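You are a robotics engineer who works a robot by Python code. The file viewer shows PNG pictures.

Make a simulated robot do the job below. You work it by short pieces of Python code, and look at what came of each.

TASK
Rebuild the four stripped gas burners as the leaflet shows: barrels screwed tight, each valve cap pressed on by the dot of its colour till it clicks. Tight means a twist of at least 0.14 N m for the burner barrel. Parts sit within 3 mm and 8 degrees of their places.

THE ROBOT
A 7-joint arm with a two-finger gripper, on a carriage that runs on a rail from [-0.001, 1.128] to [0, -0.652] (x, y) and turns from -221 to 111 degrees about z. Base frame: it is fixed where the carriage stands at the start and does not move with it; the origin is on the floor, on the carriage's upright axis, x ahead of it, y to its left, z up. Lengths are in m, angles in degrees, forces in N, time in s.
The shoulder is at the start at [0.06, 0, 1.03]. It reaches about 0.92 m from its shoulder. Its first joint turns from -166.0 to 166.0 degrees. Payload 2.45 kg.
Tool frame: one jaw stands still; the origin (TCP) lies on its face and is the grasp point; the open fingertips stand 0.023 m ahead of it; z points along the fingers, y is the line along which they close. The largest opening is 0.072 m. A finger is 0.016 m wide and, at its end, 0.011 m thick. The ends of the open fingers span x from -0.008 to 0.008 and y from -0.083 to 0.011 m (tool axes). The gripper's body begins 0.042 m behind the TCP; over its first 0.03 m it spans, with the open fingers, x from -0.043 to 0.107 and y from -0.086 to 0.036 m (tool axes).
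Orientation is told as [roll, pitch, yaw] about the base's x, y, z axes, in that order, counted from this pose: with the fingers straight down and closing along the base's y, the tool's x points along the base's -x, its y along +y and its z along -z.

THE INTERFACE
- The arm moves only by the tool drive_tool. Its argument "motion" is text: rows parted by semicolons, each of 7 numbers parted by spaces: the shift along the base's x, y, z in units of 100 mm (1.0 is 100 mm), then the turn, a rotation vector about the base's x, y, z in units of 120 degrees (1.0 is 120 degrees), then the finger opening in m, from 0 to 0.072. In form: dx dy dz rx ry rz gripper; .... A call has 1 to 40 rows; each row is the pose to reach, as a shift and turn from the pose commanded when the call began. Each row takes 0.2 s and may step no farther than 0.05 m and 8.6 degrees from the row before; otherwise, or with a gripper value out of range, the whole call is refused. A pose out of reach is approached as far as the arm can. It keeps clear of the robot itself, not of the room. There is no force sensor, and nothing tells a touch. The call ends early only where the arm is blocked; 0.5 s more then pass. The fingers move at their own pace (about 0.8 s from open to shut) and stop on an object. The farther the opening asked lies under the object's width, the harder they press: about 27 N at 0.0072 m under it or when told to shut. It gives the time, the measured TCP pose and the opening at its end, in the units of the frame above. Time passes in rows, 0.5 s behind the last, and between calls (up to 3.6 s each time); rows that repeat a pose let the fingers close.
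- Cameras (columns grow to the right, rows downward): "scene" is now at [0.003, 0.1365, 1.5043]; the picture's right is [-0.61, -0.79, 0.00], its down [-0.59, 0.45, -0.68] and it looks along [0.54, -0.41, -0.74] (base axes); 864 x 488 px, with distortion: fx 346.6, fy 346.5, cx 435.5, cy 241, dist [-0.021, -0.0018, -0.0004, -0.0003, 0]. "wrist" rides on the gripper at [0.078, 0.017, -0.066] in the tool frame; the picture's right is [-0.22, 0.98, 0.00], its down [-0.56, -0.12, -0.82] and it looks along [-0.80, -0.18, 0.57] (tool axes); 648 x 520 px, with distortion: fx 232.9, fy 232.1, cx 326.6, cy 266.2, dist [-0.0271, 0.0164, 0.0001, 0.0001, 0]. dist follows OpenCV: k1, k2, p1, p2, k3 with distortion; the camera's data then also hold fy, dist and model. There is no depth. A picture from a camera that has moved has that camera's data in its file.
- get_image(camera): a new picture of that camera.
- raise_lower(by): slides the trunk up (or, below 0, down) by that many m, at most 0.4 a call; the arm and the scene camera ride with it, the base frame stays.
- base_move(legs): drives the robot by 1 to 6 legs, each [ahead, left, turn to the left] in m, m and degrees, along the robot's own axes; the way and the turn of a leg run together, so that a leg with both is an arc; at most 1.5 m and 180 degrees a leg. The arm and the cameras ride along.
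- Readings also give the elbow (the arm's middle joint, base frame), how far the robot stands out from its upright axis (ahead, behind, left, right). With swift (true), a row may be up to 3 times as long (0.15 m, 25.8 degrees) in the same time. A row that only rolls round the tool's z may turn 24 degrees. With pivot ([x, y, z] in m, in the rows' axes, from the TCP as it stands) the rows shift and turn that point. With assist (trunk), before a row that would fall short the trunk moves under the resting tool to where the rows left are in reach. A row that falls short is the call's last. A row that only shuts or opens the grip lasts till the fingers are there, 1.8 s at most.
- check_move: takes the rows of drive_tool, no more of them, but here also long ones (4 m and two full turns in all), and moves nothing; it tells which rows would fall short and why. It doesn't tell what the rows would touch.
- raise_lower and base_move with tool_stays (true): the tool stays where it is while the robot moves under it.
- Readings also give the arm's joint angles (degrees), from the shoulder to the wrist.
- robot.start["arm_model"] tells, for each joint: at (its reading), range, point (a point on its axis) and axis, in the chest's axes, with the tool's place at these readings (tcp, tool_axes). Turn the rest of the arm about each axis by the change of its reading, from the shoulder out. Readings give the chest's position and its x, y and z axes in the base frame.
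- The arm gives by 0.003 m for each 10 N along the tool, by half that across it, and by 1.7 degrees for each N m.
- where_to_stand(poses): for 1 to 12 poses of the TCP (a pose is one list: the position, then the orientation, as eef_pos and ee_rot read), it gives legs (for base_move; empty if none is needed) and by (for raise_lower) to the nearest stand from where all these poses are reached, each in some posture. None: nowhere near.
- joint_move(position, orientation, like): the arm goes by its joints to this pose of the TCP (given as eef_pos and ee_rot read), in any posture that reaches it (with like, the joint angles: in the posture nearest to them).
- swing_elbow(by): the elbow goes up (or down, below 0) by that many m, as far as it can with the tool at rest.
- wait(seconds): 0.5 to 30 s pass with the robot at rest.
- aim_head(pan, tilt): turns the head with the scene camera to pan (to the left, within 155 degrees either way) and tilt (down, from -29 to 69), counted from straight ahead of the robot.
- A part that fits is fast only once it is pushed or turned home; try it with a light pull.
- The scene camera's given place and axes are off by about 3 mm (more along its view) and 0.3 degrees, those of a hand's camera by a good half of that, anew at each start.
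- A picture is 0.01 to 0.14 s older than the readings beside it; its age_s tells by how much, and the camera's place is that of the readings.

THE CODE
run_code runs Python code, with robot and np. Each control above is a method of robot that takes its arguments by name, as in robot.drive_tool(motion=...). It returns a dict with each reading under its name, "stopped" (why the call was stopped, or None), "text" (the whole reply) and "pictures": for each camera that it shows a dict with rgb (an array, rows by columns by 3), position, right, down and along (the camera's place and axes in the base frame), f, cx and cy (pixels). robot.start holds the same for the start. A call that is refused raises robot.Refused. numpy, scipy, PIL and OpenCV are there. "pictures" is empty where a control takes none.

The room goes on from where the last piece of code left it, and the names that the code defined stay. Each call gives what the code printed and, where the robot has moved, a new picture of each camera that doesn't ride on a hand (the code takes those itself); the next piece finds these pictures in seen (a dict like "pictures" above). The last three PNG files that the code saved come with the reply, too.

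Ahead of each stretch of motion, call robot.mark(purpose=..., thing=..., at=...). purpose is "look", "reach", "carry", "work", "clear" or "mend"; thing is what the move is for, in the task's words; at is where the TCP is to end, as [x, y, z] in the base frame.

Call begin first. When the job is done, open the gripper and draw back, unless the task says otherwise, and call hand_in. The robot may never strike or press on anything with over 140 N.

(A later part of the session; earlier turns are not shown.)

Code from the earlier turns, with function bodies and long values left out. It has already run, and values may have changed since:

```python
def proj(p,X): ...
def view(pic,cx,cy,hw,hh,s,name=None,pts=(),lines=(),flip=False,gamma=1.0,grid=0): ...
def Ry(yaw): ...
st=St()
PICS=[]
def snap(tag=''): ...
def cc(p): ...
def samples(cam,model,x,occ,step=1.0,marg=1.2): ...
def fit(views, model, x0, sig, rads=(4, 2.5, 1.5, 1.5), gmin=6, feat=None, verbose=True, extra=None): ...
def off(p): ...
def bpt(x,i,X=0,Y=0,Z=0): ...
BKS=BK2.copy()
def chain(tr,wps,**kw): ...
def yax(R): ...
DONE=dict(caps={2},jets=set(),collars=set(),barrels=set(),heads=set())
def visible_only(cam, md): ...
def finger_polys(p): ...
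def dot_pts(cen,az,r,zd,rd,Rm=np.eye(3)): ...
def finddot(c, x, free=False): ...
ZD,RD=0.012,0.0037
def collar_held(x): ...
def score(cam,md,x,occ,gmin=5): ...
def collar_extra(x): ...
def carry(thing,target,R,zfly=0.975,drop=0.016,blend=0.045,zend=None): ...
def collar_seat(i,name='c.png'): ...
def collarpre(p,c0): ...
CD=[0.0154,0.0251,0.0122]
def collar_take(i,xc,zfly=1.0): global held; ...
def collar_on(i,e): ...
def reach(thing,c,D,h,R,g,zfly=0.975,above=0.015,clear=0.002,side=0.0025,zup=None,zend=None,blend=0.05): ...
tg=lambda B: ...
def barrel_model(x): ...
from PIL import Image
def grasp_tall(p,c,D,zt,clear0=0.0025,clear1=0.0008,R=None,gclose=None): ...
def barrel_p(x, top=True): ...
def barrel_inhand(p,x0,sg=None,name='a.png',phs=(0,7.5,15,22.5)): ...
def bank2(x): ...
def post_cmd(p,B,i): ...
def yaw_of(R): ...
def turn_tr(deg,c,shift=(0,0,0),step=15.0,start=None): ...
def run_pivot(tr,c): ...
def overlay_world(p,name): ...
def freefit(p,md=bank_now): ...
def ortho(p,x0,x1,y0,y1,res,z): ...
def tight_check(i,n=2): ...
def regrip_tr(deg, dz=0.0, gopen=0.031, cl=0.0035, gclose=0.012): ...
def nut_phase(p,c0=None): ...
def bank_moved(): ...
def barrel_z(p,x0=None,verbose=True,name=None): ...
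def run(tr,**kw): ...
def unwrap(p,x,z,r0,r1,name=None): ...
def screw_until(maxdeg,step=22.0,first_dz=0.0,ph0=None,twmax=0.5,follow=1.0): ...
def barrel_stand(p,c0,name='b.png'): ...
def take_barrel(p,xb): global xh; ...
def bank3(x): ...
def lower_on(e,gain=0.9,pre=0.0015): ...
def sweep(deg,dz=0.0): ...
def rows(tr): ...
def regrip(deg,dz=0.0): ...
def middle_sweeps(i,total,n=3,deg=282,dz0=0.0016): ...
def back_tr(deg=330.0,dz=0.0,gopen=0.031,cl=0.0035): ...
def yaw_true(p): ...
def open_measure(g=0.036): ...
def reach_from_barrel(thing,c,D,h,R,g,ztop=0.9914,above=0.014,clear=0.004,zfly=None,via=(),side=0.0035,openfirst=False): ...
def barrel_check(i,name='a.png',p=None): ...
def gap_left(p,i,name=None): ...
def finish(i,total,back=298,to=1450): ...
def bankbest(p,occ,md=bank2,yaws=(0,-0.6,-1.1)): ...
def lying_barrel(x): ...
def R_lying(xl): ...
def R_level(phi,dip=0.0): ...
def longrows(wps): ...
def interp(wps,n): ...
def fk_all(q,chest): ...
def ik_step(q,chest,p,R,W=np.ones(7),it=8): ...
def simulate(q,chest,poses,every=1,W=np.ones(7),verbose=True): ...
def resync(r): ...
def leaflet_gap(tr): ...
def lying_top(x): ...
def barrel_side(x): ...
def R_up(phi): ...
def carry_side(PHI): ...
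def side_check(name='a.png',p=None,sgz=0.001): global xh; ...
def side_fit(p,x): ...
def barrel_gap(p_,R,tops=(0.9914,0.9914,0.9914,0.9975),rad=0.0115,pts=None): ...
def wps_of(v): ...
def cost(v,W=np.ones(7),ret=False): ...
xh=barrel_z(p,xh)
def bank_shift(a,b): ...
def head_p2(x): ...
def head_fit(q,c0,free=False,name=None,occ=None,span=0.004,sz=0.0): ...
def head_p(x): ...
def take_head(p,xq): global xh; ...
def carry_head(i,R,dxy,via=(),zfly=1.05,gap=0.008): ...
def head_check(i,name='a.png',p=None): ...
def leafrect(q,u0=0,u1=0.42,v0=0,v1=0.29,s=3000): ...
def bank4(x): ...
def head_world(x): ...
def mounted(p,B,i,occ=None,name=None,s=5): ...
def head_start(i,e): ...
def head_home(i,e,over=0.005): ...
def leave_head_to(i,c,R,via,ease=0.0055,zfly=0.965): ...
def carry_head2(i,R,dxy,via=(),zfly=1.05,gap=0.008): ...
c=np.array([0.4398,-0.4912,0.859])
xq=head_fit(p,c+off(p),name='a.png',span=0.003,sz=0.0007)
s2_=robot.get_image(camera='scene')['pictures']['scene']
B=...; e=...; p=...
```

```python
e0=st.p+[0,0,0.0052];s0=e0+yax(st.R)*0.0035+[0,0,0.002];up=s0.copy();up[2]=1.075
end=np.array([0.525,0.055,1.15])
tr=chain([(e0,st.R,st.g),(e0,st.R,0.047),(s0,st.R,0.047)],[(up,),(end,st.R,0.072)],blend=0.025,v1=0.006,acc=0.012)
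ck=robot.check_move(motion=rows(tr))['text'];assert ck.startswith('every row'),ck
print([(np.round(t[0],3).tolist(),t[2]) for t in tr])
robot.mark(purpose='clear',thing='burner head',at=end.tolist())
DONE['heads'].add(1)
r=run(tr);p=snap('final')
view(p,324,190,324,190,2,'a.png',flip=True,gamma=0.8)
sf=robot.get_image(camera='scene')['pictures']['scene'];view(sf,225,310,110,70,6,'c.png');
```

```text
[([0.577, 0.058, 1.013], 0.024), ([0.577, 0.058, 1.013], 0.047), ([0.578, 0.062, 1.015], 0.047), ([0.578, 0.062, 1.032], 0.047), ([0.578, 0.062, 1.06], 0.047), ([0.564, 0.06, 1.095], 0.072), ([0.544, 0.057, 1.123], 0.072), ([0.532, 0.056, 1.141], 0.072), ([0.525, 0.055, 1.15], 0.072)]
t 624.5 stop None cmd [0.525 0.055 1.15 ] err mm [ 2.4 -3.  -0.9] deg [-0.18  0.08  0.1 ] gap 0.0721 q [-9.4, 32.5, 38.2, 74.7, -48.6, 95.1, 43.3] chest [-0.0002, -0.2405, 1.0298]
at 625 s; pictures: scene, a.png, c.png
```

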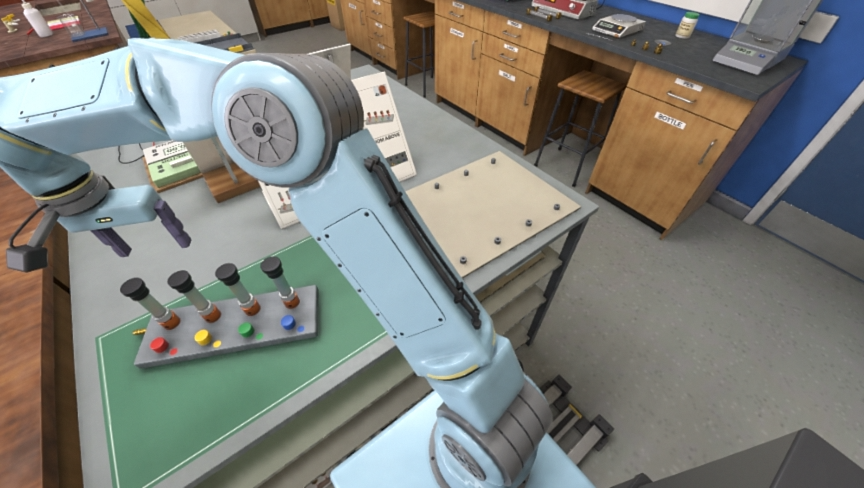

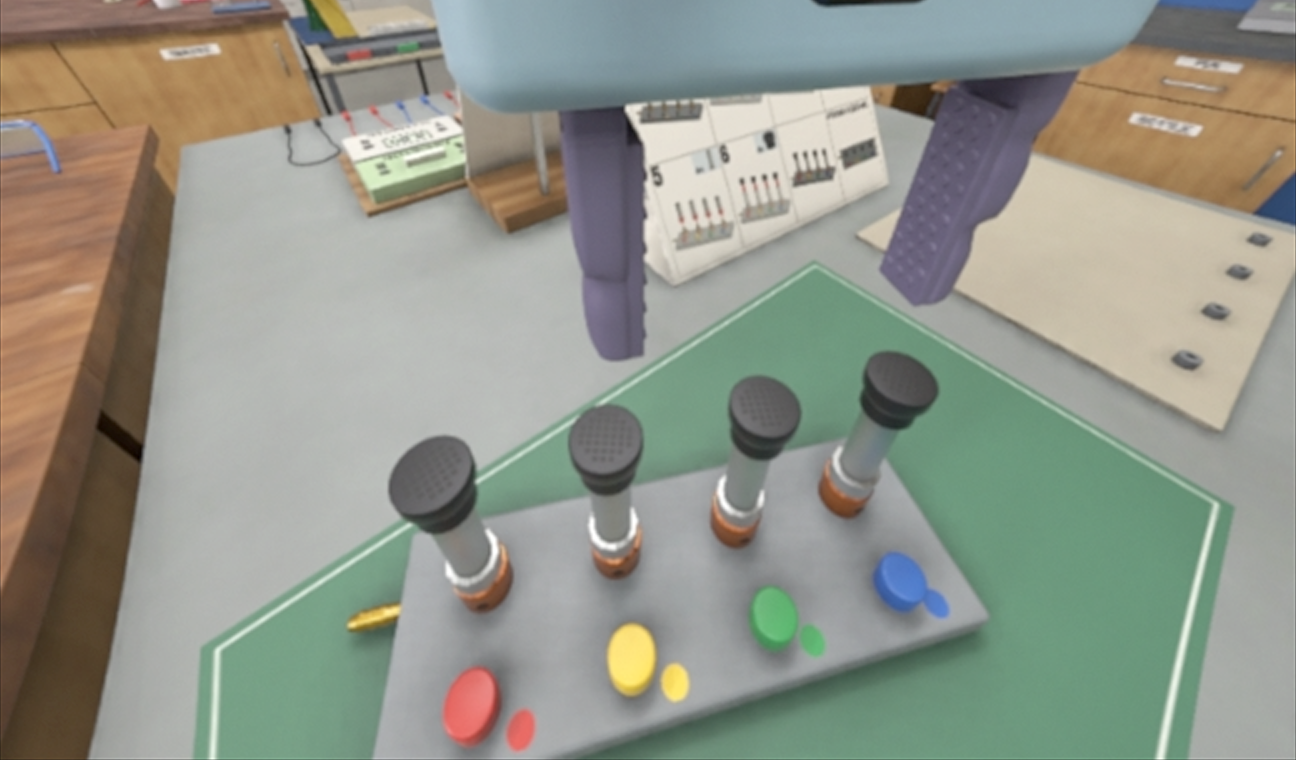

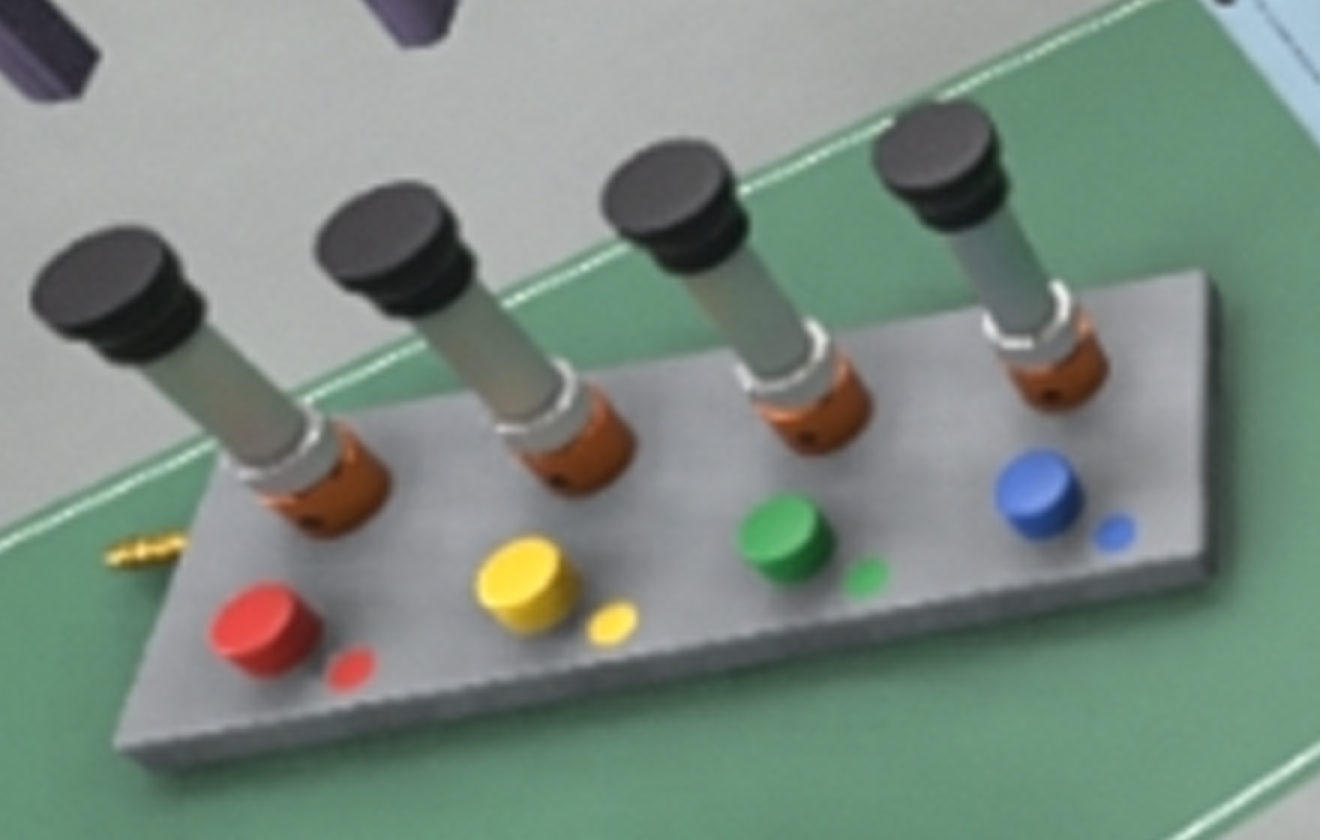

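```python
c=cc(p);occ=finger_polys(p);best=[];sg=np.zeros(21);sg[:4]=[.003,.003,.002,.004];sg[19:]=0.003
for d in [(a,b,cz) for a in (-.0015,0,.0015) for b in (-.0015,0,.0015) for cz in (0,0.0015)]:
    x0=BKS.copy();x0[:3]+=d;m=visible_only(c,bank4)
    B=fit([(c,occ)],m,x0,sg,rads=(3,2,1.5,1.2),verbose=False);best.append((score(c,m,B,occ),B,fit.med,fit.n))
sc_,B,med,n=min(best,key=lambda t:t[0]);print(np.round(B[:3]*1000,1),np.degrees(B[3]),med,n,'start',np.round(BKS[:3]*1000,1))
hx=[mounted(p,B,i) for i in range(4)]
ex=[(np.vstack([q,q[:1]]),(255,0,0)) for q,pc in zip(samples(c,bank4,B,[])[1],bank4(B)) if pc['k'][0] in('cap','collar','dot')]+[np.vstack([q,q[:1]]) for x in hx for q in samples(c,head_world,x,[])[1]]
view(p,310,105,170,105,4,'a.png',flip=True,gamma=0.8,lines=ex)
s0_=robot.start['pictures']['scene']
Image.fromarray(np.vstack([s0_['rgb'],sf['rgb']])).save('b.png')
```

```text
[554.    4.2 876. ] -25.16505569728553 0.187444066591606 789 start [553.8   4.6 874.6]
head 0 off mm [-0.15 -0.95 -0.82] lean [ 0.33 -0.72] sd [0.2  0.09 0.36] med 0.07 n 175
head 1 off mm [-0.13 -0.03  0.81] lean [-0.16 -0.77] sd [0.2  0.15 0.46] med 0.17 n 150
head 2 off mm [-0.38 -1.16  0.8 ] lean [-1.99 -0.81] sd [0.16 0.25 0.46] med 0.08 n 146
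head 3 off mm [ 0.37 -1.43 -1.79] lean [1.12 0.19] sd [0.12 0.38 0.38] med 0.08 n 145
at 625 s; pictures: a.png, b.png
```

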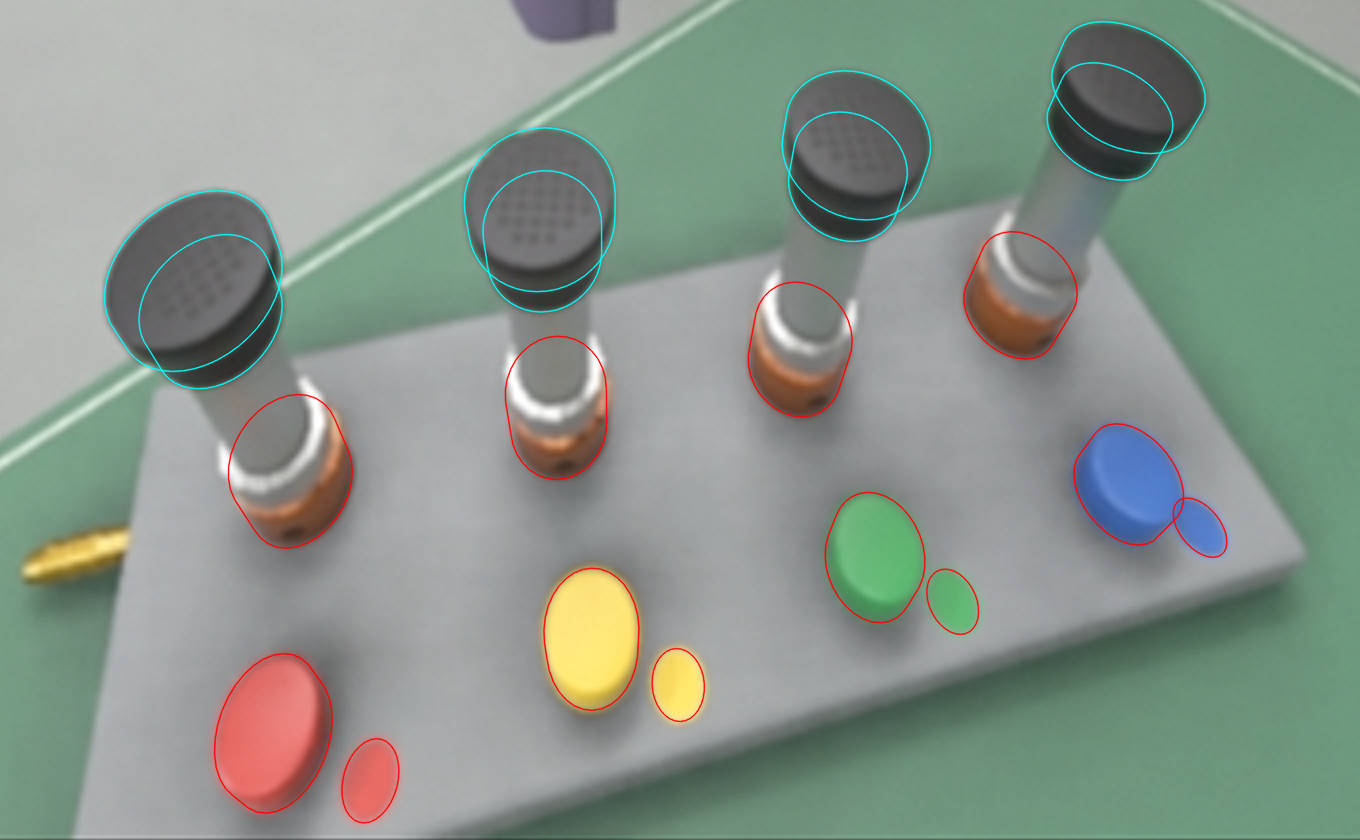

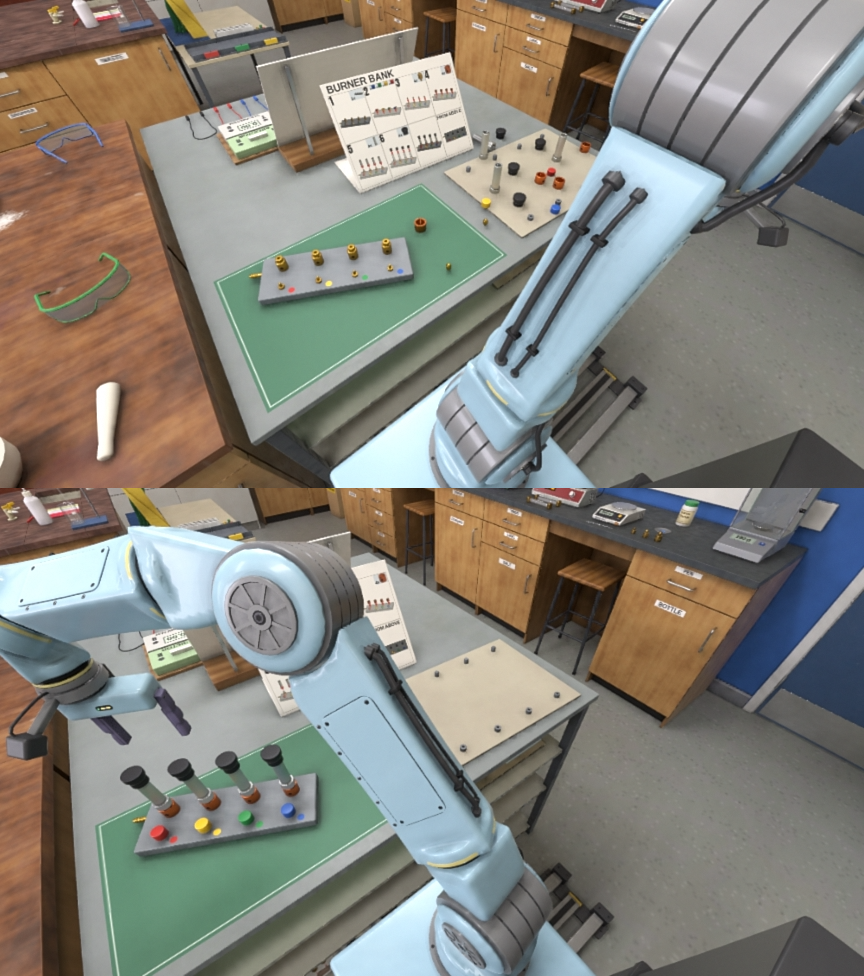

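```python
q=PICS[-2];cq=cc(q);DONE['heads'].discard(1)
import io,contextlib
with contextlib.redirect_stdout(io.StringIO()): _,Bq,_=head_check(1,p=q)
DONE['heads'].add(1)
print('front',180+np.degrees(Bq[3]))
for i in range(4): finddot(cq,np.r_[bpt(Bq,i),CD[0]])
```

```text
front 154.82499537341366
dot az 158.0 (mod 180: 158.0) z 11.8 r 3.5 redness 20 / 40
dot az 62.3 (mod 180: 62.3) z 12.3 r 3.7 redness 17 / 38
dot az 159.0 (mod 180: 159.0) z 11.2 r 3.8 redness 20 / 63
dot az 154.8 (mod 180: 154.8) z 12.2 r 3.7 redness 21 / 72
at 625 s; pictures: a.png, b.png
```

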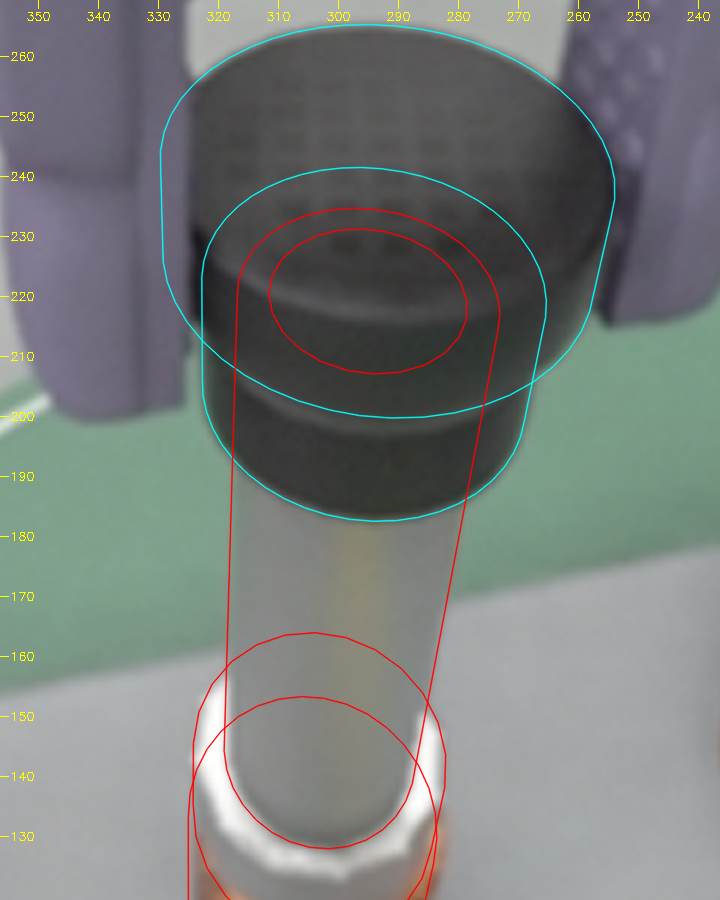

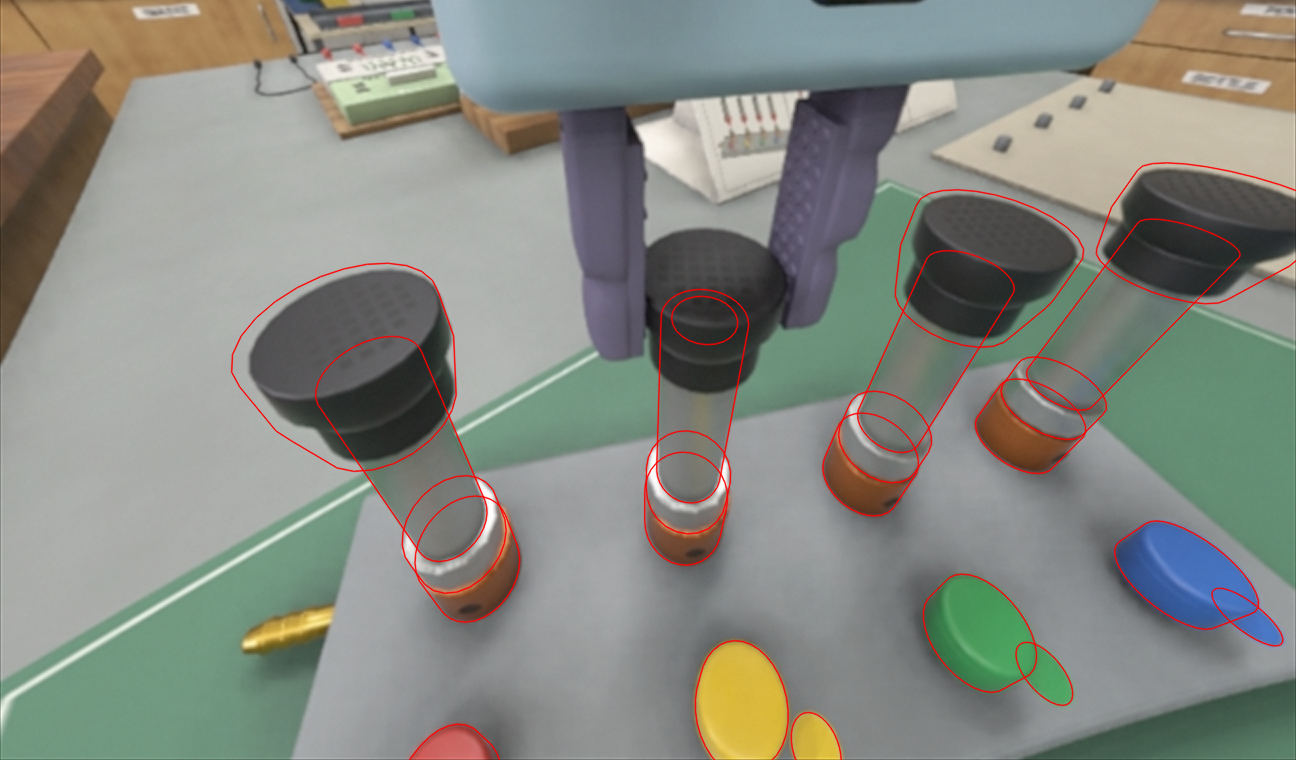

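```python
x1=np.r_[bpt(Bq,1),CD[0]]
md=lambda y:[dict(X=dot_pts(x1[:3],y[0],x1[3]+0.0002,y[1],y[2]))]
for a0 in (148,155,162):
    y=fit([(cq,finger_polys(cq))],md,[np.radians(a0),ZD,RD],[0.2,0.0008,0.0002],rads=(2,1.5),verbose=False,gmin=4);print(np.degrees(y[0]).round(1))
U=proj(cq,md(y)[0]['X']);view(cq,*U.mean(0)+[5,15],35,35,10,'a.png',flip=True,gamma=0.8,lines=[np.vstack([U,U[:1]])]);
```

```text
152.6
152.9
156.1
at 625 s; pictures: a.png
```

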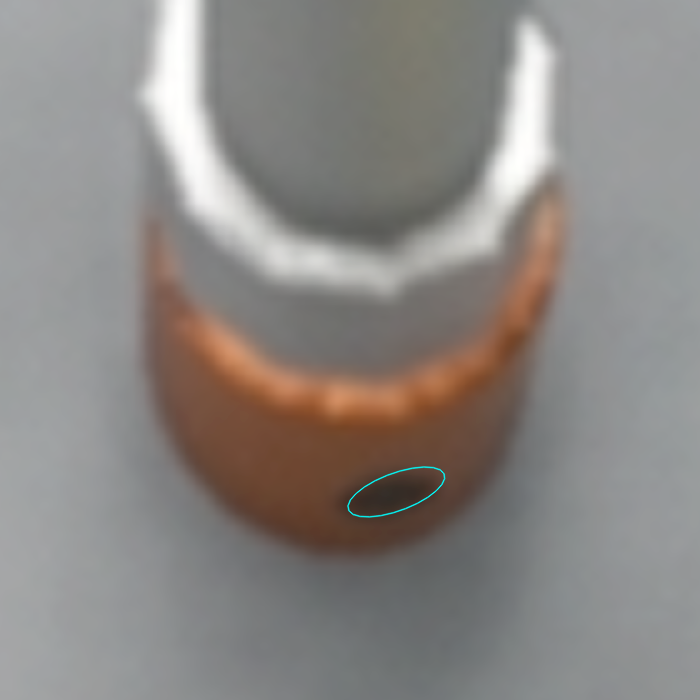

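Request:
hand_in()

```text
Handed in.
```

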